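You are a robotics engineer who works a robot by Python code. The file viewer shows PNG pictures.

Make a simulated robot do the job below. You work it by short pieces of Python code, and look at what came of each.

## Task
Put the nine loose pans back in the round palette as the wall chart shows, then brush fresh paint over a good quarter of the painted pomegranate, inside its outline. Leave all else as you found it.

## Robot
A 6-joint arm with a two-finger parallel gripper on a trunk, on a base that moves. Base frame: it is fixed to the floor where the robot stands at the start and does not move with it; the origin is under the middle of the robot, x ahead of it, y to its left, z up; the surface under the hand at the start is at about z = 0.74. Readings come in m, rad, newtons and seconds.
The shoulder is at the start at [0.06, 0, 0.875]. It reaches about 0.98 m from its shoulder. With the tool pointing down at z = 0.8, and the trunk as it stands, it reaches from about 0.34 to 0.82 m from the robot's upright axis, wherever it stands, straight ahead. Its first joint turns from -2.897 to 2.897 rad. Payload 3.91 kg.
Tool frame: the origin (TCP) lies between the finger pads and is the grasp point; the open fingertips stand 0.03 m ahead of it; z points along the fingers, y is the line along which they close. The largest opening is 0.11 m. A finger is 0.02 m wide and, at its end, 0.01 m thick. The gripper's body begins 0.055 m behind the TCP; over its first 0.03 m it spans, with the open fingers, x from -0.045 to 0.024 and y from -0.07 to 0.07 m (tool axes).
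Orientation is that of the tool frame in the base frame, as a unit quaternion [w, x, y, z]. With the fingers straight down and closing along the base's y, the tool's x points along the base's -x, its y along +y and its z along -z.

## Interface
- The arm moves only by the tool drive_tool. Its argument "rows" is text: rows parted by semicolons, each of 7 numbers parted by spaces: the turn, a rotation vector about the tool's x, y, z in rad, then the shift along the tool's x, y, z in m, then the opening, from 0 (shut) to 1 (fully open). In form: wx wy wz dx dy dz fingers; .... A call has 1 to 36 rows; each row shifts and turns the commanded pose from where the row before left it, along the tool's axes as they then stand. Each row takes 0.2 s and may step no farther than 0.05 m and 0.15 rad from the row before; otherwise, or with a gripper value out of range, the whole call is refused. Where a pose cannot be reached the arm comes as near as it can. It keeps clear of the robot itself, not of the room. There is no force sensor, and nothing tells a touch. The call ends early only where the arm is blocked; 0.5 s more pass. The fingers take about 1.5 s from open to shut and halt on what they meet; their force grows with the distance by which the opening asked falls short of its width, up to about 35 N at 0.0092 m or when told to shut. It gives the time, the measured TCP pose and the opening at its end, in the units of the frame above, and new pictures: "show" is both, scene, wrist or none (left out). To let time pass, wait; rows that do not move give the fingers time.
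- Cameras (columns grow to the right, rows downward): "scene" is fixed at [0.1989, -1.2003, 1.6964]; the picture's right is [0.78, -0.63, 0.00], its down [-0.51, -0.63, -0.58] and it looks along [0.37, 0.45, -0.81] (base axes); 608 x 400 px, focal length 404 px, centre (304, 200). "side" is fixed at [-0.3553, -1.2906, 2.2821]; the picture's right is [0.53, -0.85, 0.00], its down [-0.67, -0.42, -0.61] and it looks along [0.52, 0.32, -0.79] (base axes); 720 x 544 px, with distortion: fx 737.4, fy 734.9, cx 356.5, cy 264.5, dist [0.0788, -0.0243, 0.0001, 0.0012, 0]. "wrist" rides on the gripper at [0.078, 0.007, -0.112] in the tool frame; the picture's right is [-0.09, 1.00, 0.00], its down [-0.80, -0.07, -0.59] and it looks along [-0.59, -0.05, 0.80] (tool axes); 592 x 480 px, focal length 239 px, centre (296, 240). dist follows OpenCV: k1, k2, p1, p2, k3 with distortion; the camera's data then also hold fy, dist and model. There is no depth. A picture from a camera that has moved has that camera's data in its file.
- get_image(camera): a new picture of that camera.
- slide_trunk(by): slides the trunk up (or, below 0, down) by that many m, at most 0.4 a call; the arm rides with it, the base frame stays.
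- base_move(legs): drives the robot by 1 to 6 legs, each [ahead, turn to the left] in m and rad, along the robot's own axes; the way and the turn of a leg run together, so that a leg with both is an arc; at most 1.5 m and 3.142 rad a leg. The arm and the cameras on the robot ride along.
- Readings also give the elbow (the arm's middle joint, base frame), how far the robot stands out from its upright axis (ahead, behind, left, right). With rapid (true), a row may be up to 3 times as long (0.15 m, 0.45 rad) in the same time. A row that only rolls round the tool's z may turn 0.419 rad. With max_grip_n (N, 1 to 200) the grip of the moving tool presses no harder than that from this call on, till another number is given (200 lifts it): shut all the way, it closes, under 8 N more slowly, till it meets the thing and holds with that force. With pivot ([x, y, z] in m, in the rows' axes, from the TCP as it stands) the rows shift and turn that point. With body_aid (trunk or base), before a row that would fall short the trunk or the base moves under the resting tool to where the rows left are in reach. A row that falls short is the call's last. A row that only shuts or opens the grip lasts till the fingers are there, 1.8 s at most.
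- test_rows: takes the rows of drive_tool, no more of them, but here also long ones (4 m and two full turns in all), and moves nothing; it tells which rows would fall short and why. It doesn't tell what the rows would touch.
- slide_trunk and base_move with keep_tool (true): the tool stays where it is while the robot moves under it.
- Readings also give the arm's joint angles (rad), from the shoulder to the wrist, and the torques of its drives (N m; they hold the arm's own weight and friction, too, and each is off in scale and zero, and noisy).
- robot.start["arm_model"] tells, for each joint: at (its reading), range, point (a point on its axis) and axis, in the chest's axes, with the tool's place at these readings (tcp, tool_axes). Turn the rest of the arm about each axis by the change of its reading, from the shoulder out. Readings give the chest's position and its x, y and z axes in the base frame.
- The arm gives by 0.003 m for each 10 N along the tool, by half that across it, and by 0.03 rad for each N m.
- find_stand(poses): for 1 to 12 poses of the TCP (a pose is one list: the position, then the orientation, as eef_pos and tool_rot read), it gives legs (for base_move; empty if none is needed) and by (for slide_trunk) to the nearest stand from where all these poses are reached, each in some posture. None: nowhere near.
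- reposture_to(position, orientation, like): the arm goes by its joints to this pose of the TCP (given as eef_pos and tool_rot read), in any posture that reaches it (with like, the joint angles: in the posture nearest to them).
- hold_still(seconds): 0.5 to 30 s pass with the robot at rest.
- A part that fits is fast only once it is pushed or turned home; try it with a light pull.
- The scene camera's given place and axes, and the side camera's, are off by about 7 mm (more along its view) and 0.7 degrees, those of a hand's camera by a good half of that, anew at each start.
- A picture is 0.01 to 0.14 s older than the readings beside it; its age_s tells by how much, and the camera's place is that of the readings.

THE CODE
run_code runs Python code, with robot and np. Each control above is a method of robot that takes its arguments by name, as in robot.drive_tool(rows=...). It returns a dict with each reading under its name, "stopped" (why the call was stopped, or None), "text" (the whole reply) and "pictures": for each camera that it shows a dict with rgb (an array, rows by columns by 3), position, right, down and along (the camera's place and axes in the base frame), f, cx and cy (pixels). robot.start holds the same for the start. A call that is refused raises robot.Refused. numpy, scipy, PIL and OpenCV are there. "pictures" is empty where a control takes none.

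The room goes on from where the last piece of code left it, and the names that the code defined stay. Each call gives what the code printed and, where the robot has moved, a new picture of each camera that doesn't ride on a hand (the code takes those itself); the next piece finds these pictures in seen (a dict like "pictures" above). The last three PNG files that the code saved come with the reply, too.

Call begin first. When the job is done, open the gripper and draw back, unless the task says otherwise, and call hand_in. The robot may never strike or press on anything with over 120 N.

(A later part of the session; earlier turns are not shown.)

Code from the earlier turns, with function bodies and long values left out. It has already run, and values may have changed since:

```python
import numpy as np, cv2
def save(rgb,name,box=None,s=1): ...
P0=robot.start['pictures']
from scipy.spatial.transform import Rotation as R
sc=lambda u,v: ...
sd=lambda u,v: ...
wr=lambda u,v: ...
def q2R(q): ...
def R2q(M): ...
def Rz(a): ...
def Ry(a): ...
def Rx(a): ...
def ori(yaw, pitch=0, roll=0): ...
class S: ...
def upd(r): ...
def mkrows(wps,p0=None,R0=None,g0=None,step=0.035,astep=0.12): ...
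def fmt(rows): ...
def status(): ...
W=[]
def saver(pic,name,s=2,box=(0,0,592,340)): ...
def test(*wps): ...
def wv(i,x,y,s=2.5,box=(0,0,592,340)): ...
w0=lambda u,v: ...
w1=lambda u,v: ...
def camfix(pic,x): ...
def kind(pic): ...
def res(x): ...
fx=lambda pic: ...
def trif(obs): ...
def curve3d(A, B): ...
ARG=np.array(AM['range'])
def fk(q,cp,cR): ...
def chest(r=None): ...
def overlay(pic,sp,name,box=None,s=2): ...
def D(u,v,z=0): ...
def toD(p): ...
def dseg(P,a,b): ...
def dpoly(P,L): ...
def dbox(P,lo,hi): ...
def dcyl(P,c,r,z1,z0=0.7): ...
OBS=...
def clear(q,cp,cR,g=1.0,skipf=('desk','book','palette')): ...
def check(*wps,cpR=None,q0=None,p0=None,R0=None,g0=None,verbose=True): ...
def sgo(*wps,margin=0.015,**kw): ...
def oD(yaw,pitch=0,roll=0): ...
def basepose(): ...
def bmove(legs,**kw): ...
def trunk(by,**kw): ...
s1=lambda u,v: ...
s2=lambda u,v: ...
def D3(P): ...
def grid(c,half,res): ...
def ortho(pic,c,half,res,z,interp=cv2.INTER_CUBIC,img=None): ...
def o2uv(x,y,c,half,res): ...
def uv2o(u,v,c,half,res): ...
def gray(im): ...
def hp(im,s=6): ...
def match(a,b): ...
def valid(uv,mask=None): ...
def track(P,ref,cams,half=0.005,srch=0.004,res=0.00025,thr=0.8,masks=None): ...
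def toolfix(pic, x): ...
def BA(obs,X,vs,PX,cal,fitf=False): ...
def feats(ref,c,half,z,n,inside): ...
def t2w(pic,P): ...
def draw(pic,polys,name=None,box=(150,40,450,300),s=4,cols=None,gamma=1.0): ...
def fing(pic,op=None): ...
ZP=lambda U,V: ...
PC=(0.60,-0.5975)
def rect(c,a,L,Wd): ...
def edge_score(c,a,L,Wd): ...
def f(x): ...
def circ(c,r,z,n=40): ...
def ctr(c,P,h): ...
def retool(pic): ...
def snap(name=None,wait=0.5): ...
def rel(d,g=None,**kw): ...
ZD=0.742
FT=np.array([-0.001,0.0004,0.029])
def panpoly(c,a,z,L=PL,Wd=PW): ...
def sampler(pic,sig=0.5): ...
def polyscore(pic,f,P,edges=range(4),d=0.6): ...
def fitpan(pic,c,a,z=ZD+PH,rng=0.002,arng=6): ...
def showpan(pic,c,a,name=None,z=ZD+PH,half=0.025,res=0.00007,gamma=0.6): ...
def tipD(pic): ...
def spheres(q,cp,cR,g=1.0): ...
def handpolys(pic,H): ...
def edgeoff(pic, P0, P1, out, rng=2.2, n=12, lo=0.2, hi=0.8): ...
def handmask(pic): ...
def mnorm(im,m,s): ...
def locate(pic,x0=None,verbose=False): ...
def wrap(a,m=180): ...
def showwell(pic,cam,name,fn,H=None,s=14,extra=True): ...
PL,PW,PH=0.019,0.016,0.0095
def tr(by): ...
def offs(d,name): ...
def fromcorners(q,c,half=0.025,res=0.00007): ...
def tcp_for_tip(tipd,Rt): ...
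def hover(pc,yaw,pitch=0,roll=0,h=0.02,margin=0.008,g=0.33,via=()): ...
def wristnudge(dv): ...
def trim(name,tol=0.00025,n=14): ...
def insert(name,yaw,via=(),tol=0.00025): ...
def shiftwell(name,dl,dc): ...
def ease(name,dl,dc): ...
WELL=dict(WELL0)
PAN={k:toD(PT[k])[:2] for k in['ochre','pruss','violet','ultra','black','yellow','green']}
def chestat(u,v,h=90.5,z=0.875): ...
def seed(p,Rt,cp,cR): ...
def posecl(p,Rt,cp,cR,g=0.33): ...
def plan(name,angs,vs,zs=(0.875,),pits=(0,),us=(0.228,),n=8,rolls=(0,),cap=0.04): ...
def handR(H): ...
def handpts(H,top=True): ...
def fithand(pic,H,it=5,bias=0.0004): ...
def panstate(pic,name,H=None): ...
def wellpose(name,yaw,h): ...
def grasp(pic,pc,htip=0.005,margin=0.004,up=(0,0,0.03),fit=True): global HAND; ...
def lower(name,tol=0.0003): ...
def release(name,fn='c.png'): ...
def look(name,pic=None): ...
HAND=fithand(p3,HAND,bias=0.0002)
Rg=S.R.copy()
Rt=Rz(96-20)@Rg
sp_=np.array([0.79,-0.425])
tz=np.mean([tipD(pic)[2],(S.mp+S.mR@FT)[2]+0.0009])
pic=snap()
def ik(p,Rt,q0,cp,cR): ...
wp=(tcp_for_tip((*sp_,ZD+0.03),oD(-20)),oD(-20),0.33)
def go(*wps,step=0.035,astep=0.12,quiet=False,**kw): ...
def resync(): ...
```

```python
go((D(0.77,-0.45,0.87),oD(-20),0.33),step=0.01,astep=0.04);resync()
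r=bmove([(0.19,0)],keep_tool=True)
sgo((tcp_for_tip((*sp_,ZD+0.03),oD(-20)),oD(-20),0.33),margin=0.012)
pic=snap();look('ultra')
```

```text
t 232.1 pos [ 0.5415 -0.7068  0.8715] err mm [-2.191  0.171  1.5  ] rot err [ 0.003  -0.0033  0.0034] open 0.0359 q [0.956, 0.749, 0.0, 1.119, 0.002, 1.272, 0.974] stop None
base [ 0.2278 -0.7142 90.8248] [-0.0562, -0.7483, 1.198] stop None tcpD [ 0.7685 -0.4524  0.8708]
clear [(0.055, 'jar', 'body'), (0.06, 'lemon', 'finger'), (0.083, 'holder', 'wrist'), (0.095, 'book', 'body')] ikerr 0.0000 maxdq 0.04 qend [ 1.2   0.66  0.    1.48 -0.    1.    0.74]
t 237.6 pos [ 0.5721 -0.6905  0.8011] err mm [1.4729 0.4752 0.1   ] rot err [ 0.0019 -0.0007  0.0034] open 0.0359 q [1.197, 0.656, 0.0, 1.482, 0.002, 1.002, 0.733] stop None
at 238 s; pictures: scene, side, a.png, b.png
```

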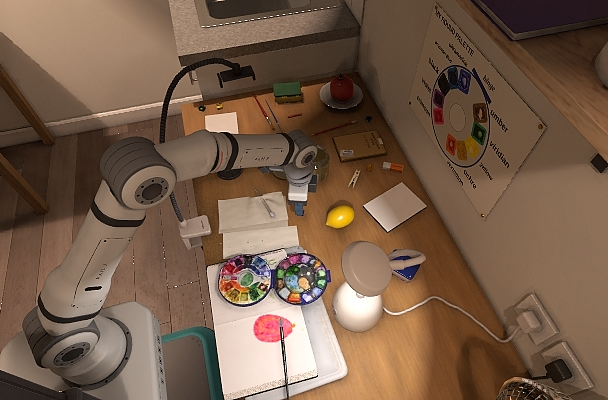

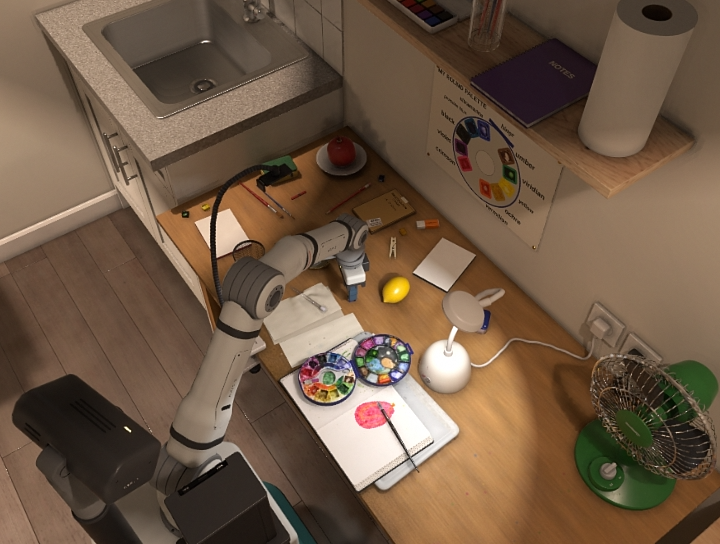

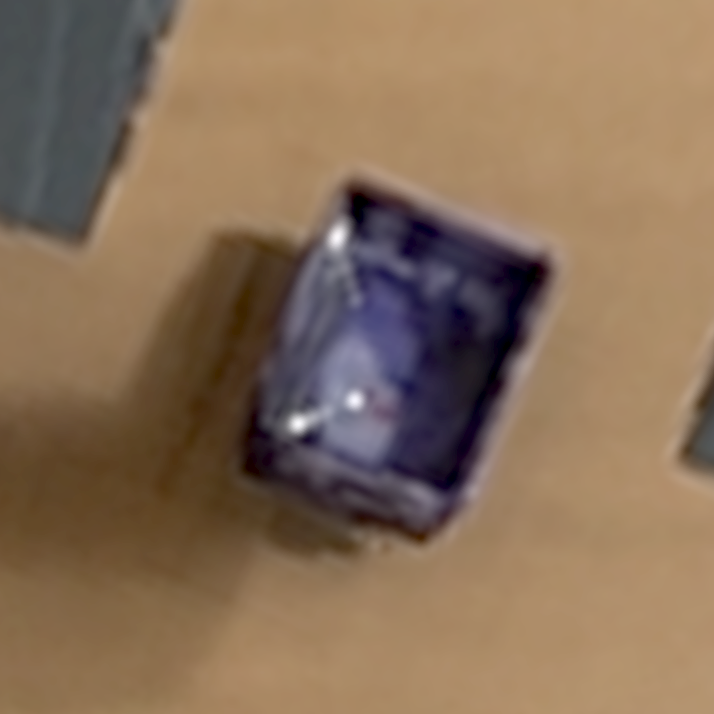

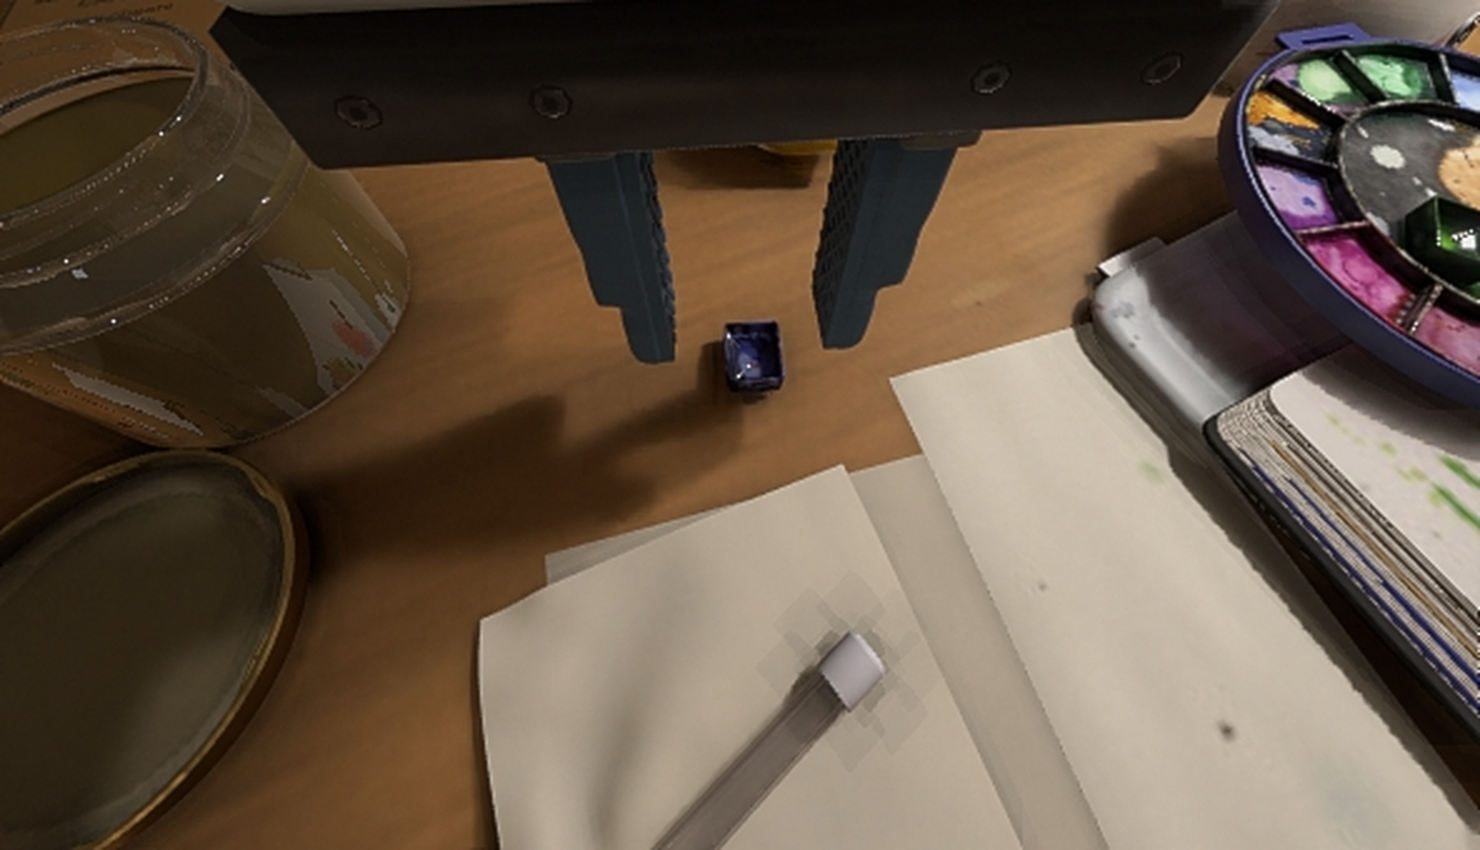

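```python
pc,pa=fromcorners([(350,168),(565,252),(462,507),(250,420)],PAN['ultra'])
pic=hover(pc,pa,0,g=0.3)
p3=grasp(pic,pc)
```

```text
size 0.01911455074020837 0.016098858655196616 centre [ 0.7914 -0.4285] angle -21.82271591136322
clear [(0.052, 'jar', 'body'), (0.057, 'lemon', 'finger'), (0.085, 'book', 'body'), (0.087, 'palette', 'body')] ikerr 0.0000 maxdq 0.03 qend [ 1.2   0.67  0.    1.49 -0.    0.98  0.76]
t 238.8 pos [ 0.5705 -0.6946  0.7906] err mm [-0.1534  0.0977 -0.4   ] rot err [ 0.0019 -0.0007  0.0011] open 0.033 q [1.204, 0.667, 0.0, 1.496, 0.003, 0.977, 0.761] stop None
tip [ 0.7896 -0.4279  0.763 ] minus pan mm [-1.7999  0.5612]
clear [(0.045, 'jar', 'body'), (0.051, 'lemon', 'motor'), (0.069, 'book', 'body'), (0.076, 'palette', 'body')] ikerr 0.0000 maxdq 0.03 qend [ 1.21  0.69  0.    1.49 -0.    0.95  0.76]
tip z over desk mm [3.6957 5.0001 3.2733 4.9798] opening 0.016 [-0.36, -24.03, -0.11, -6.95, 0.04, 0.0, 0.05] [-0.27, -24.04, 0.21, -7.52, 0.01, -0.03, -0.01]
clear [(0.051, 'jar', 'body'), (0.056, 'lemon', 'finger'), (0.084, 'book', 'body'), (0.086, 'palette', 'body')] ikerr 0.0000 maxdq 0.03 qend [ 1.21  0.66  0.    1.47 -0.    1.01  0.76]
opening 0.016 pitch -0.15424063978835553
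edges px far/near -1.66 -1.66 edge skew deg [-0.2 -2.3]
HAND [-0.0014  0.0004  0.0335  0.     -0.1542]
at 244 s; pictures: scene, side, a.png
```

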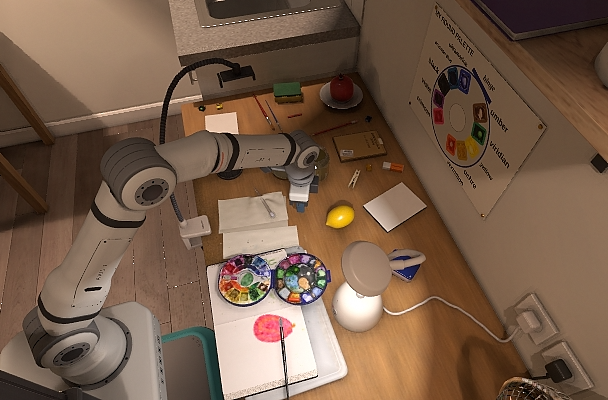

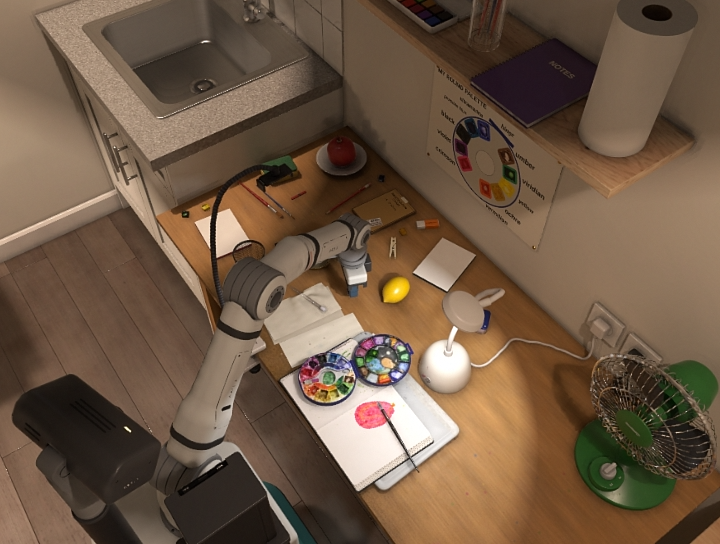

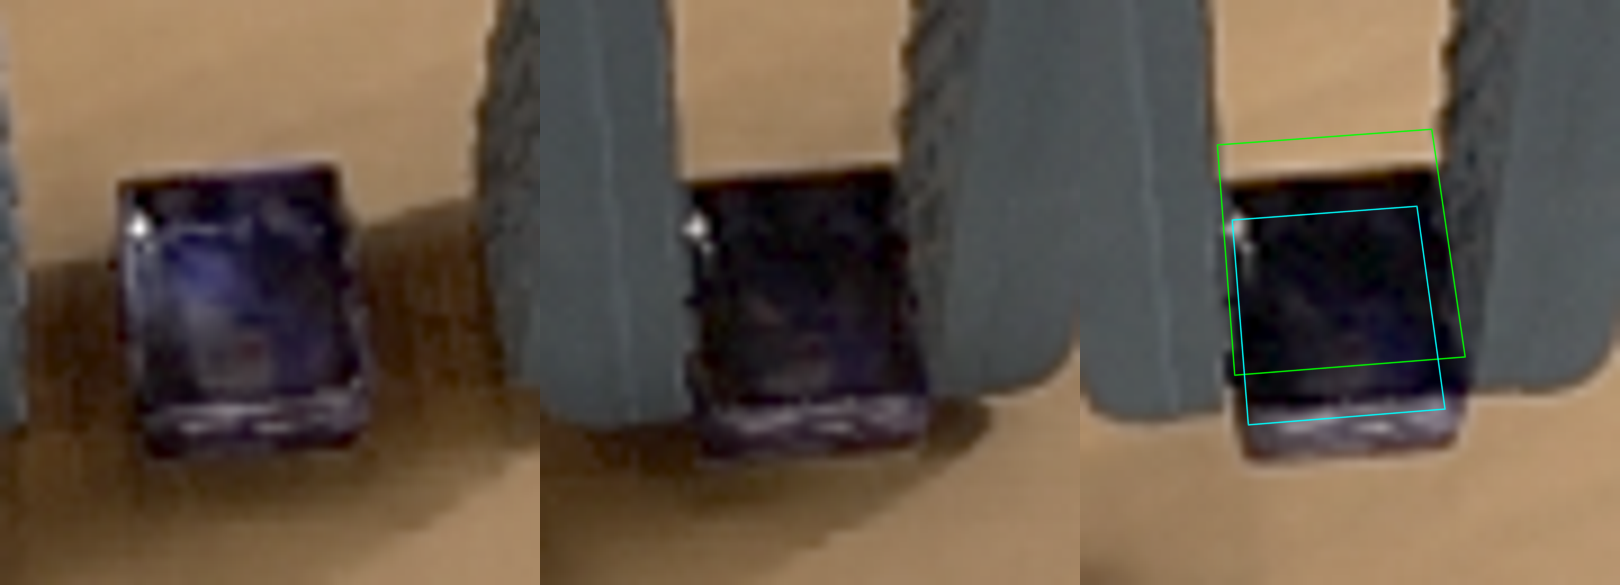

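```python
def refit(dx,dz=0,bias=0.0004):
    global HAND
    H=HAND.copy();H[:3]+=handR(H)[:,0]*dx+handR(H)[:,2]*dz;HAND=fithand(S.hp,H,bias=bias);print(HAND)
    draw(fx(S.hp),handpolys(S.hp,HAND),'a.png',box=(262,178,322,243),s=9,gamma=0.6,cols=[(0,255,0),(0,255,255)])
refit(0.0028,0.0002)
assert 0.0003<HAND[0]<0.002
ok=insert('ultra',WELL['ultra'][1],via=[(D(0.77,-0.46,0.85),S.R)],tol=0.0003)
if ok: release('ultra')
```

```text
edges px far/near 0.27 0.27 edge skew deg [0.4 0.3]
[ 0.0013  0.0004  0.0337  0.     -0.1542]
clear [(0.063, 'lemon', 'finger'), (0.078, 'jar', 'body'), (0.086, 'palette', 'motor'), (0.095, 'holder', 'wrist')] ikerr 0.0000 maxdq 0.10 qend [ 1.42  0.26  0.    2.09 -0.    0.79 -0.14]
ultra long -3.87 cross 0.55 | bottom 8.99 | tip 13.66 | yaw 1.15 tilt -0.3 0.2
ultra long 0.41 cross 0.21 | bottom 3.03 | tip 7.70 | yaw 0.14 tilt -0.3 0.2
ultra long 0.43 cross 0.19 | bottom 3.09 | tip 7.77 | yaw 0.14 tilt -0.3 0.2
ultra long -0.10 cross -0.70 | bottom 2.90 | tip 7.51 | yaw 0.14 tilt -0.4 -0.3
ultra long -0.96 cross -0.19 | bottom 3.76 | tip 8.37 | yaw 0.15 tilt -0.4 -0.2
ultra long -0.36 cross 0.62 | bottom 3.52 | tip 8.13 | yaw 0.15 tilt -0.4 -0.3
ultra long -0.02 cross -0.97 | bottom 3.20 | tip 7.94 | yaw 0.13 tilt 0.2 0.1
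ultra long -0.30 cross 0.40 | bottom 3.04 | tip 7.77 | yaw 0.13 tilt 0.2 0.1
ultra long 0.55 cross -0.20 | bottom 2.84 | tip 7.58 | yaw 0.13 tilt 0.2 0.1
ultra long -0.29 cross 0.33 | bottom 2.68 | tip 7.42 | yaw 0.13 tilt 0.2 0.1
ultra long -0.24 cross 0.24 | bottom -1.27 | tip 3.47 | yaw 0.08 tilt 0.2 0.1
   dtorque [0.33 0.2 ]
ultra long -0.11 cross 0.18 | bottom -3.90 | tip 0.84 | yaw 0.06 tilt 0.2 0.1
   dtorque [0.5  0.05]
in
at 264 s; pictures: scene, side, a.png, b.png, c.png
```

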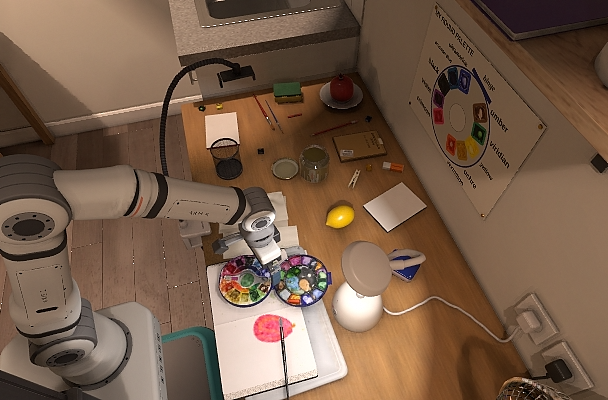

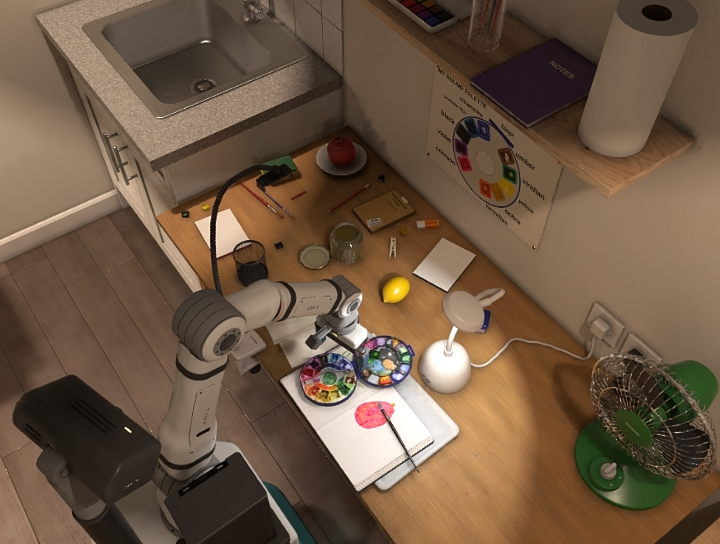

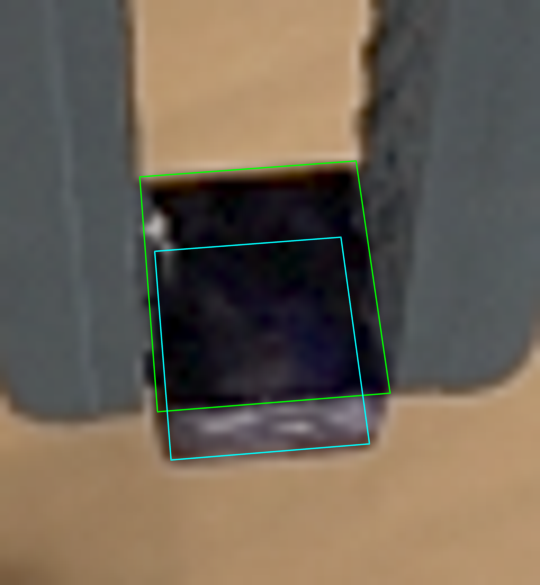

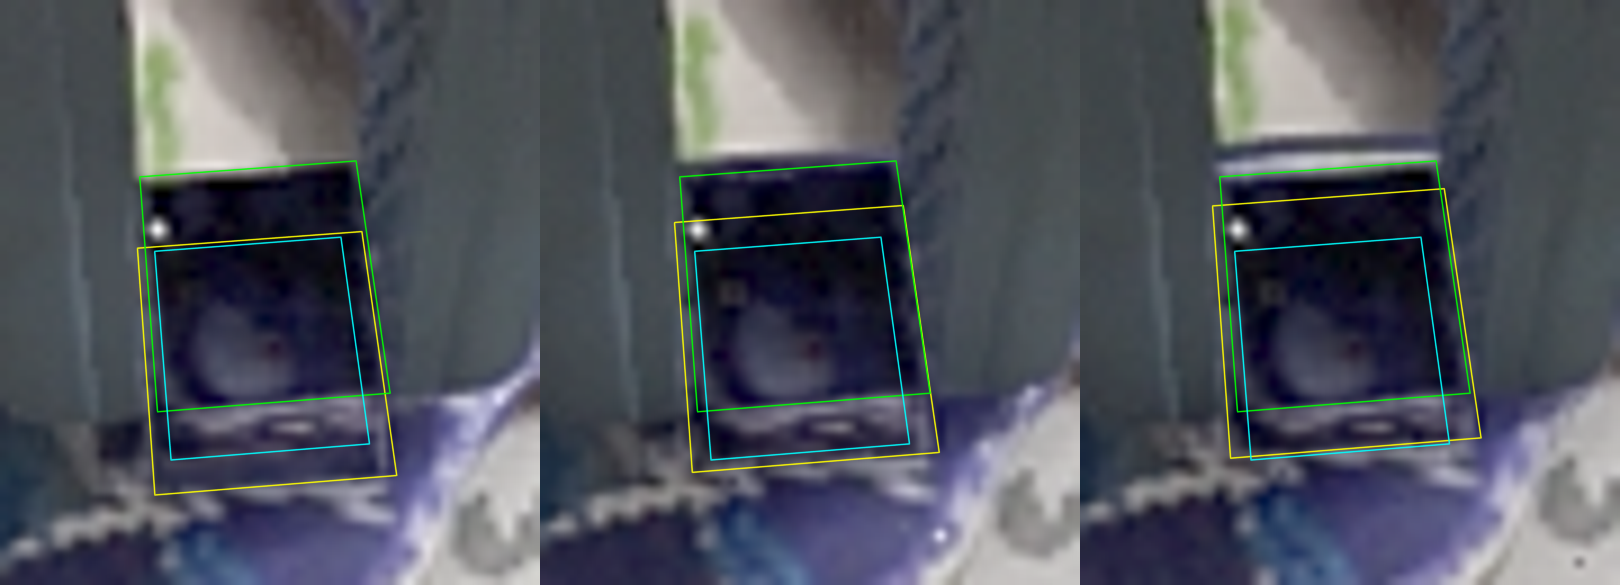

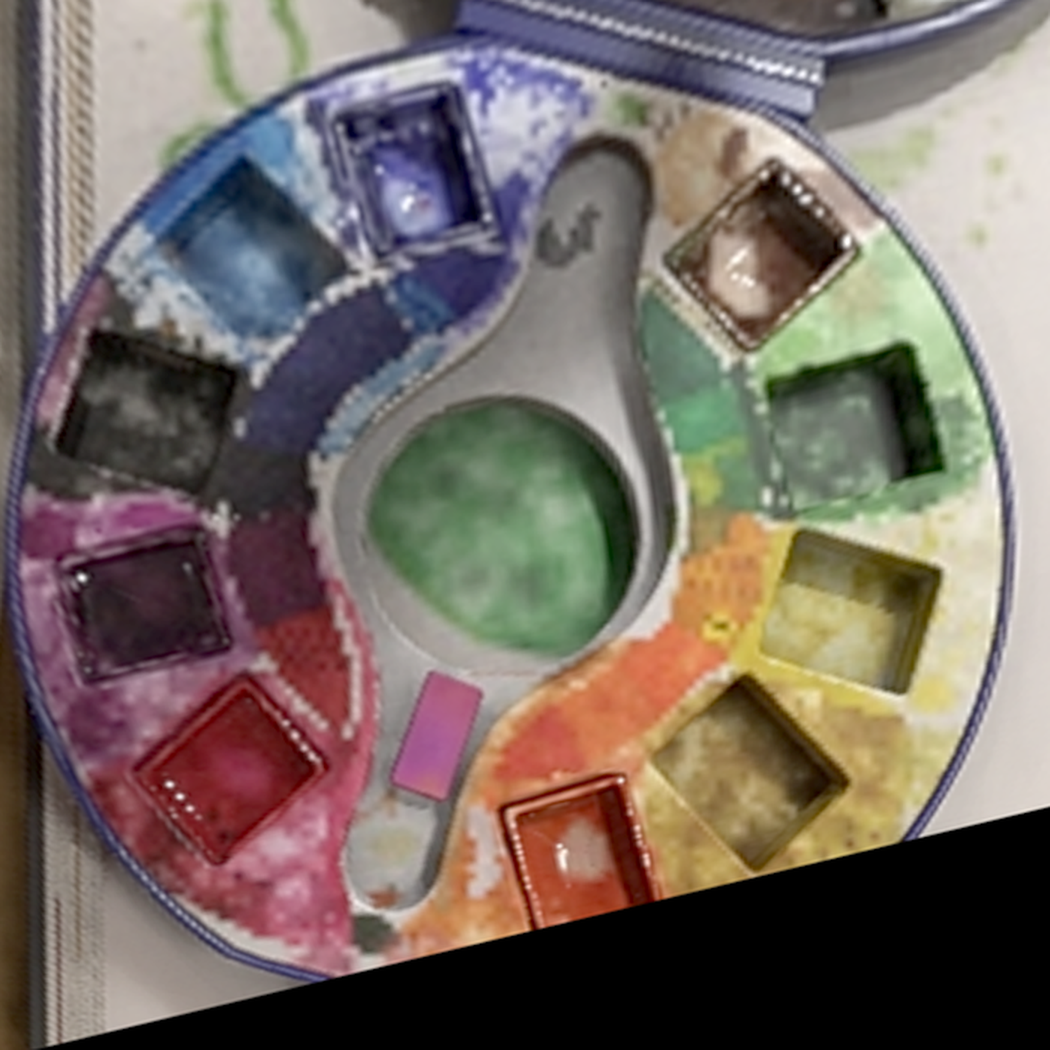

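```python
def palshift(pic):
    x=pic['x'];Rr=R.from_rotvec(x[3:6]).as_matrix();c=D(0.6015,-0.594,0.7744)
    return toD(pic['tp']+Rr.T@(c-pic['tp']-x[:3])-c)*1000,-np.degrees(x[5])
for i,w_ in enumerate(W):
    if 'x' in w_: s_,a_=palshift(w_);print(i,w_['open'],np.round(s_,1),round(a_,2),round(w_['tp'][2],4))
save(np.hstack([P0['scene']['rgb'][230:340,200:340],seen['scene']['rgb'][230:340,200:340]]),'a.png',s=5)
```

```text
8 0.1102 [ 0.3 -0.9  0.2] -0.09 0.824
10 0.1102 [0.2 0.3 0.4] 0.07 0.8298
13 0.1102 [ 0.6 -0.7 -0.4] 0.09 0.8389
36 0.0158 [ 0.7  0.4 -0.9] 0.12 0.816
37 0.0158 [ 0.6 -1.4  0.9] 0.12 0.8152
38 0.0158 [1.  0.3 0.4] 0.07 0.8115
39 0.0158 [1.  0.3 0.4] 0.07 0.8115
40 0.0158 [0.8 1.2 0.4] 0.06 0.8113
41 0.0158 [ 1.3  0.3 -0.5] 0.06 0.8103
42 0.0158 [ 0.5  0.3 -0.1] 0.04 0.8105
43 0.0158 [ 0.5 -0.  -0.3] 0.1 0.8111
44 0.0158 [ 0.4  1.5 -0.4] 0.1 0.8109
45 0.0158 [ 0.5  1.5 -0.4] 0.1 0.8109
46 0.0158 [ 0.3  0.5 -0.5] 0.1 0.8106
47 0.0158 [ 0.3  0.5 -0.5] 0.11 0.8106
48 0.0158 [ 0.3  0.5 -0.5] 0.1 0.8106
49 0.0158 [0.5 0.3 0.9] 0.02 0.8118
50 0.0158 [0.5 0.3 0.9] 0.01 0.8118
51 0.0158 [ 0.8  0.4 -0.3] 0.07 0.8104
52 0.0158 [ 0.5  1.4 -0.4] 0.1 0.8102
53 0.0158 [ 0.5  1.4 -0.4] 0.1 0.8102
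54 0.0158 [1.  0.6 0.6] 0.07 0.8111
55 0.0158 [-1.1 -0.2  0.6] 0.03 0.8079
56 0.0158 [ 0.6 -0.1  0.2] 0.12 0.805
57 0.0239 [ 0.6 -0.1  0.1] 0.14 0.8048
58 0.0657 [ 0.6 -0.5  0.6] -0.1 0.8359
64 0.0159 [-0.3  0.2 -1. ] 0.05 0.8141
65 0.0159 [1.1 0.5 0.9] 0.16 0.8119
66 0.0159 [1.  0.5 0.9] 0.16 0.8119
67 0.0159 [ 1.  -0.8  0.9] 0.03 0.8116
68 0.0159 [ 1.1 -1.2  0.9] 0.0 0.8096
69 0.0159 [-1.6 -0.   0.9] 0.07 0.812
70 0.0159 [-1.6 -0.   0.9] 0.06 0.812
71 0.0159 [ 0.2 -0.3 -0. ] -0.05 0.8109
72 0.0159 [ 0.2 -0.3 -0. ] -0.06 0.8109
73 0.0159 [0.7 1.1 0.5] -0.03 0.8113
74 0.0159 [ 0.2  0.1 -0.7] -0.02 0.81
75 0.0159 [-0.  -0.2  0.1] -0.05 0.8106
76 0.0159 [-0.4  0.2  0.3] -0.06 0.8117
77 0.0159 [-0.5 -0.3  0.5] 0.06 0.8117
78 0.0159 [-0.6  0.6  0.3] -0.02 0.8113
79 0.0159 [-0.7 -0.5  0.3] 0.04 0.809
80 0.0159 [-0.5  0.1  0.4] 0.02 0.8116
81 0.0159 [-0.6  0.   0.4] 0.01 0.8116
82 0.0159 [ 0.   1.1 -0.4] 0.01 0.8107
83 0.0159 [ 0.   1.1 -0.3] 0.01 0.8107
84 0.0159 [ 0.  -0.5 -0.4] 0.05 0.8082
85 0.0159 [-0.2 -0.6 -0.7] 0.05 0.8079
86 0.0159 [-0.7 -0.6  0.4] -0.09 0.8075
87 0.0159 [ 0.4 -0.8 -0.3] -0.03 0.804
88 0.1099 [ 2.3  1.2 -0.6] -0.82 0.8464
94 0.0161 [ 2.9  0.8 -0.7] -0.78 0.8181
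95 0.0161 [ 4.3 -1.3  0.9] -0.9 0.8133
96 0.0161 [ 3.2  0.9 -0.5] -0.84 0.8115
97 0.0161 [ 3.9  0.5 -0.2] -0.81 0.8119
98 0.0161 [ 2.6  1.5 -0.1] -0.93 0.8117
99 0.0161 [3.5 0.1 0.3] -0.84 0.8129
100 0.0161 [ 2.5  1.3 -0.3] -0.91 0.8122
101 0.0161 [ 2.5  1.3 -0.3] -0.91 0.8122
102 0.0161 [ 2.4  0.8 -0.1] -0.81 0.8123
103 0.0161 [ 3.2  0.1 -1.3] -0.78 0.8108
104 0.0161 [ 2.7  0.4 -0.4] -0.8 0.8078
105 0.0161 [ 2.9 -0.8 -0.5] -0.93 0.8055
106 0.1099 [ 3.2  0.6 -0.5] -1.09 0.8369
118 0.016 [3.4 1.4 0.8] -1.11 0.818
119 0.016 [ 4.  1. -0.] -0.99 0.8112
120 0.016 [ 4.   1.  -0.1] -0.99 0.8112
121 0.016 [3.1 0.6 0.9] -1.06 0.8119
122 0.016 [ 3.7  0.7 -0.7] -1.06 0.8113
123 0.016 [ 3.7 -0.1  0.2] -1.01 0.8119
124 0.016 [4.  0.9 0.1] -1.23 0.8115
125 0.016 [3.9 0.4 0.8] -1.03 0.812
126 0.016 [ 3.6  2.2 -0.2] -1.05 0.8108
127 0.016 [3.5 0.5 0.1] -1.09 0.811
128 0.016 [ 3.1  1.  -0.2] -1.07 0.8068
129 0.016 [3.4 0.8 0.9] -0.92 0.8053
130 0.1096 [ 4.6 -1.9 -0.4] -2.16 0.8344
at 264 s; pictures: a.png
```

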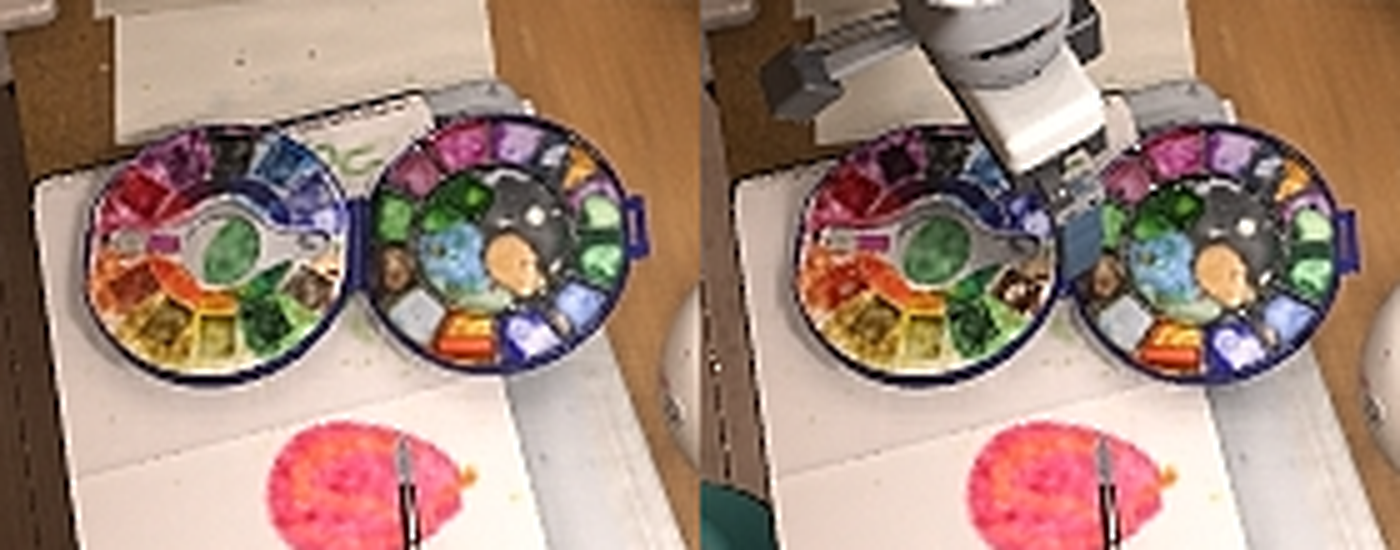

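```python
S.psh=(np.array([0.0045,-0.0012,0]),-2.16)
def x0for(pic):
    s_,a_=S.psh;Rr=Rz(-a_);c=D(0.6015,-0.594,0.7744);cw=c+D(*s_)
    return np.r_[c-pic['tp']-Rr@(cw-pic['tp']),0,0,np.radians(-a_)]
def wellpose(name,yaw,h):
    c,a=WELL[name];s_,a_=S.psh;Rt=oD(yaw+a_)@handR(HAND).T;c0=D(0.6015,-0.594,0)
    return c0+Rz(a_)@(D(c[0],c[1],ZP(*c)+h)-c0)+D(*s_)-Rt@HAND[:3],Rt
_locate=locate
def locate(pic,x0=None,verbose=False): return _locate(pic,x0for(pic),verbose)
import inspect
def release(name,fn='c.png'):
    go((S.p,S.R,(0.0243 if S.cross else 0.0213)/0.11),quiet=True);upd(robot.hold_still(seconds=0.5))
    tr(max(-S.dz,0.004))
    rel((0,0,0.025),step=0.01);go((S.p,S.R,1.0),quiet=True);pic=snap();cam=locate(pic)
    s_,a_=palshift(pic);print('palette shift',s_,a_);S.psh=(np.r_[s_[:2]/1000,0],a_)
    o,_=ortho(cam,PC,0.07,0.0002,ZP);save((255*(o/255.)**0.65).astype(np.uint8),fn,s=1.5)
def lower(name,tol=0.0003):
    pic,d,hz,ya,cam=trim(name,tol,8);t0=np.array(S.last['joint torques']);ims=[showwell(pic,cam,name,None,s=9)];S.dz=0;ok=False
    if np.abs(offs(d,name)).max()>0.0012: save(ims[0],'b.png');print('not centred');return False
    by=-min(hz+0.0014,S.tipz-0.0012);tr(by);S.dz+=by;pic=snap();d,hz,ya,cam=panstate(pic,name);dt=np.array(S.last['joint torques'])-t0;print('   dtorque',dt[[1,3]])
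    if not(hz<-0.0006 and dt[1]+dt[3]<1.0):
        print('   resting on the edge');a=WELL[name][1];e=np.array([np.cos(np.radians(a)),np.sin(np.radians(a))]);n=np.array([-e[1],e[0]]);hc=hz
        hd=toD(-S.R[:,0])[:2];hd/=np.linalg.norm(hd);lf=np.array([-hd[1],hd[0]])
        for dl,dc in[(0,0),(-.7,0),(.7,0),(0,.7),(0,-.7),(-1.2,0),(1.2,0)]:
            tg=(hd*dl+lf*dc)/1000
            for rep in range(2):
                err=tg-d
                if np.linalg.norm(err)<0.0003: break
                go((S.p+D(*np.clip(err,-.001,.001),0),S.R),quiet=True);pic=snap();d,hz,ya,cam=panstate(pic,name);dt=np.array(S.last['joint torques'])-t0
                if hz<hc-0.0006 and dt[1]+dt[3]<1.2: break
            if hz<hc-0.0006 and dt[1]+dt[3]<1.2: ok=True;break
        print('   contact level',hc)
    else: ok=True
    ims.append(showwell(pic,cam,name,None,s=9))
    if ok:
        by=-(S.tipz-0.0017)
        if by<-0.0006: tr(by);S.dz+=by;pic=snap();d,hz,ya,cam=panstate(pic,name);dt=np.array(S.last['joint torques'])-t0;print('   dtorque',dt[[1,3]]);ims.append(showwell(pic,cam,name,None,s=9))
        ok=S.tipz<0.0025 and dt[1]+dt[3]<1.5
    save(np.hstack(ims),'b.png');print('in' if ok else 'NOT IN');return ok
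sgo((D(0.63,-0.60,1.0),oD(0,5),0.33),(D(0.66,-0.62,1.28),oD(0,20)))
u,v,h=basepose()
bmove([(0,80-h),(0.12,0)]);u,v,h=basepose()
bmove([(0,104-h)]);u,v,h=basepose()
bmove([(-(0.288-u)/abs(np.cos(np.radians(h))),0)]);u,v,h=basepose()
bmove([(0,90-h)])
```

```text
clear [(0.124, 'palette', 'body'), (0.131, 'lamphead', 'wrist'), (0.144, 'lampbase', 'body'), (0.146, 'book', 'body')] ikerr 0.0000 maxdq 0.08 qend [ 1.49  0.02  0.    1.1  -0.03  1.67  0.08]
t 267.0 pos [ 0.3778 -0.8226  1.2809] err mm [0.058 0.394 0.9  ] rot err [ 0.0014  0.0004 -0.0038] open 0.0496 q [1.489, 0.026, 0.0, 1.091, -0.033, 1.679, 0.091] stop None
base [ 0.2515 -0.5951 80.0885] [0.0108, -0.6437, 1.01] stop None tcpD [ 0.6934 -0.5816  1.2801]
base [  0.2444  -0.5961 104.2368] [0.004, -0.6447, 1.44] stop None tcpD [ 0.6429 -0.4042  1.2795]
base [  0.292   -0.7661 104.283 ] [-0.0177, -0.82, 1.431] stop None tcpD [ 0.6893 -0.5742  1.2812]
base [ 0.2956 -0.7659 90.4365] [-0.0173, -0.8214, 1.188] stop None tcpD [ 0.7281 -0.6755  1.279 ]
at 275 s; pictures: scene, side
```

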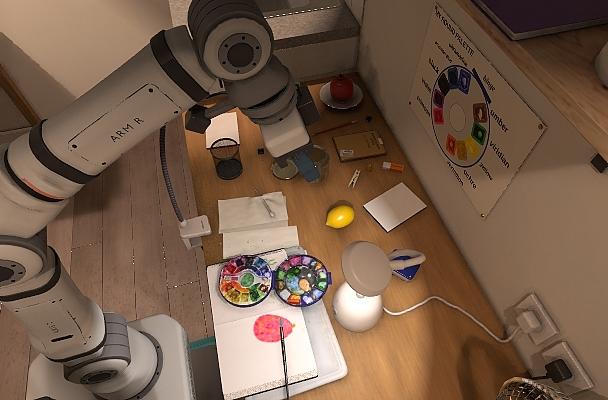

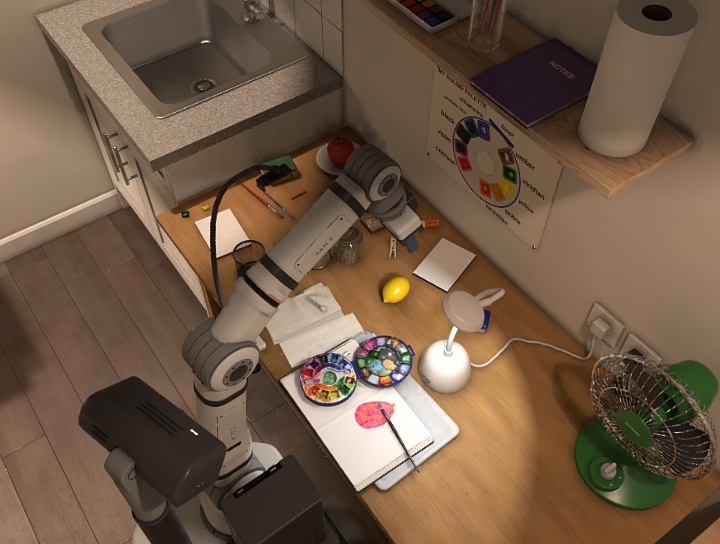

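```python
bmove([(0.175,0)])
sgo((D(0.74,-0.55,1.0),oD(0,10),0.6),(D(0.90,-0.47,0.93),oD(10,15)),(D(1.03,-0.35,0.87),oD(15,18)),margin=0.02)
pic=snap();look('ochre')
o,_=ortho(fx(pic),PAN['pruss'],0.025,0.00007,ZD+PH);save(255*(o/255.)**0.5,'c.png')
```

```text
base [ 0.2932 -0.5903 90.6706] [0.0516, -0.6563, 1.195] stop None tcpD [ 0.7261 -0.4981  1.2802]
clear [(0.059, 'holder', 'elbow'), (0.066, 'goose', 'upper'), (0.086, 'jar', 'finger'), (0.091, 'lemon', 'finger')] ikerr 0.0000 maxdq 0.08 qend [ 1.34  0.86  0.    0.94  0.01  1.03 -0.03]
t 281.3 pos [ 0.8214 -0.713   0.8692] err mm [-0.809 -0.691 -0.8  ] rot err [0.0028 0.0021 0.0055] open 0.0658 q [1.346, 0.853, 0.0, 0.946, 0.01, 1.031, -0.031] stop None
at 282 s; pictures: scene, side, a.png, b.png, c.png
```

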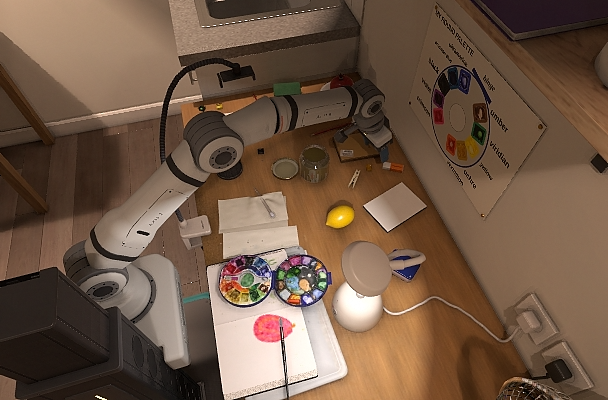

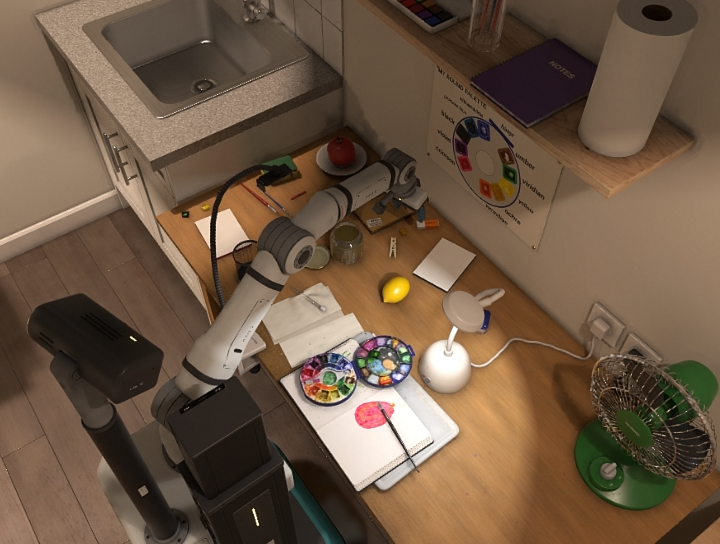

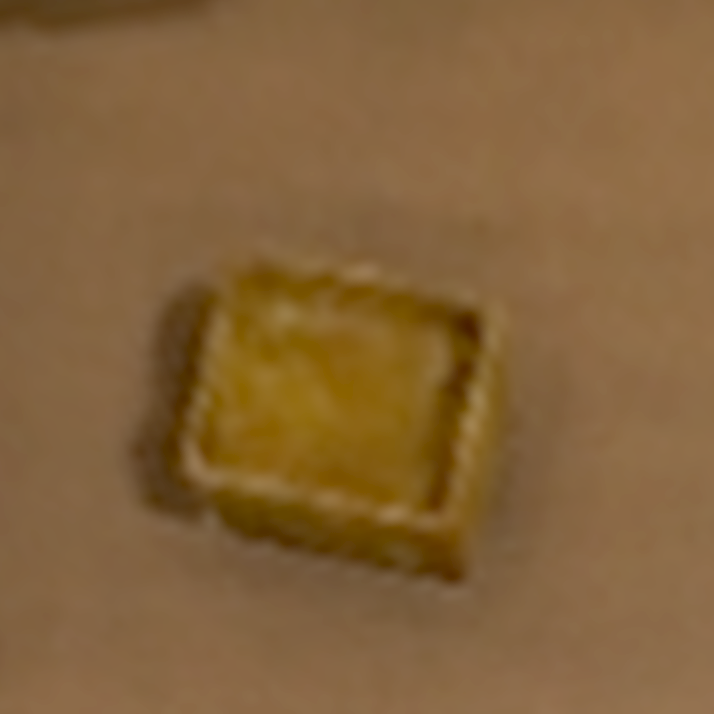

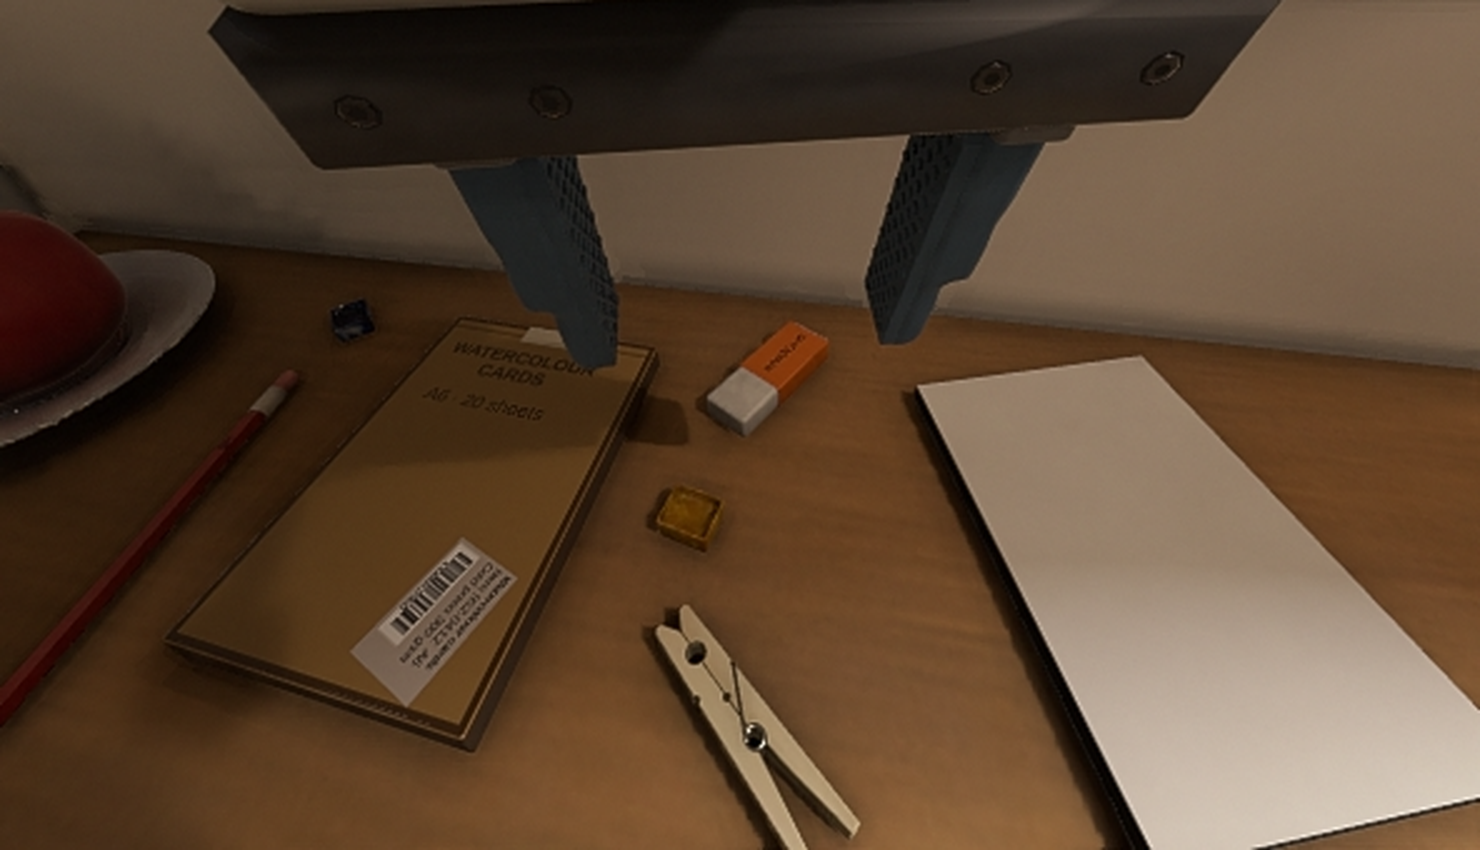

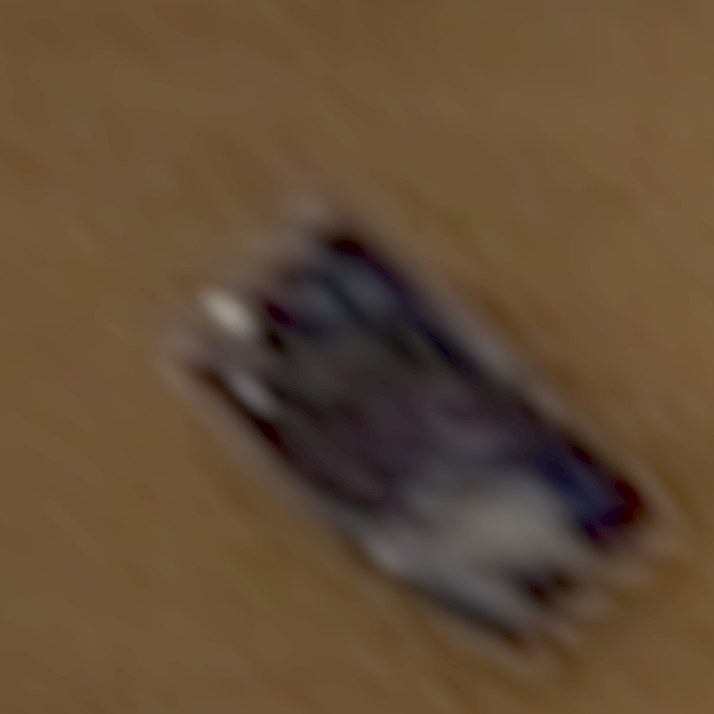

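```python
pc,pa=fromcorners([(232,250),(505,303),(455,532),(178,475)],PAN['ochre'])
OBS['cards']=lambda P:dbox(P,(0.96,-0.285,0.7),(1.125,-0.17,0.757))
for pt in (8,12,15):
    Rt=oD(pa,pt);check((tcp_for_tip((pc[0]-0.01,pc[1]-0.005,ZD+0.055),Rt),Rt,0.27),(tcp_for_tip((*pc,ZD+0.02),Rt),Rt))
Rt=oD(pa,12)
pic=hover(pc,pa,12,g=0.27,via=[(tcp_for_tip((pc[0]-0.02,pc[1]-0.01,ZD+0.06),Rt),Rt,0.27)])
save(showpan(pic,pc,pa),'a.png');saver(pic,'b.png',2.5)
```

```text
size 0.01963122512733222 0.016301585812429378 centre [ 1.0353 -0.3284] angle 77.89382749935604
clear [(0.033, 'cards', 'finger'), (0.051, 'goose', 'upper'), (0.06, 'holder', 'elbow'), (0.062, 'wall', 'body')] ikerr 0.0001 maxdq 0.09 qend [ 1.36  1.17  0.    0.51  0.13  1.4  -1.15]
clear [(0.033, 'cards', 'finger'), (0.057, 'goose', 'upper'), (0.061, 'holder', 'elbow'), (0.063, 'wall', 'body')] ikerr 0.0000 maxdq 0.09 qend [ 1.38  1.13  0.    0.61  0.2   1.32 -1.19]
clear [(0.034, 'cards', 'finger'), (0.061, 'goose', 'upper'), (0.061, 'holder', 'elbow'), (0.064, 'wall', 'body')] ikerr 0.0000 maxdq 0.09 qend [ 1.39  1.1   0.    0.67  0.25  1.27 -1.23]
clear [(0.033, 'cards', 'finger'), (0.057, 'goose', 'upper'), (0.061, 'holder', 'elbow'), (0.063, 'wall', 'body')] ikerr 0.0001 maxdq 0.09 qend [ 1.38  1.13  0.    0.61  0.2   1.32 -1.19]
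t 284.6 pos [ 0.8305 -0.7001  0.7902] err mm [-1.1796  0.2328  0.0416] rot err [-0.0013  0.0025  0.002 ] open 0.0297 q [1.375, 1.124, 0.0, 0.62, 0.195, 1.318, -1.194] stop None
tip [ 1.0352 -0.3289  0.7618] minus pan mm [-0.1249 -0.4553]
at 285 s; pictures: scene, side, a.png, b.png
```

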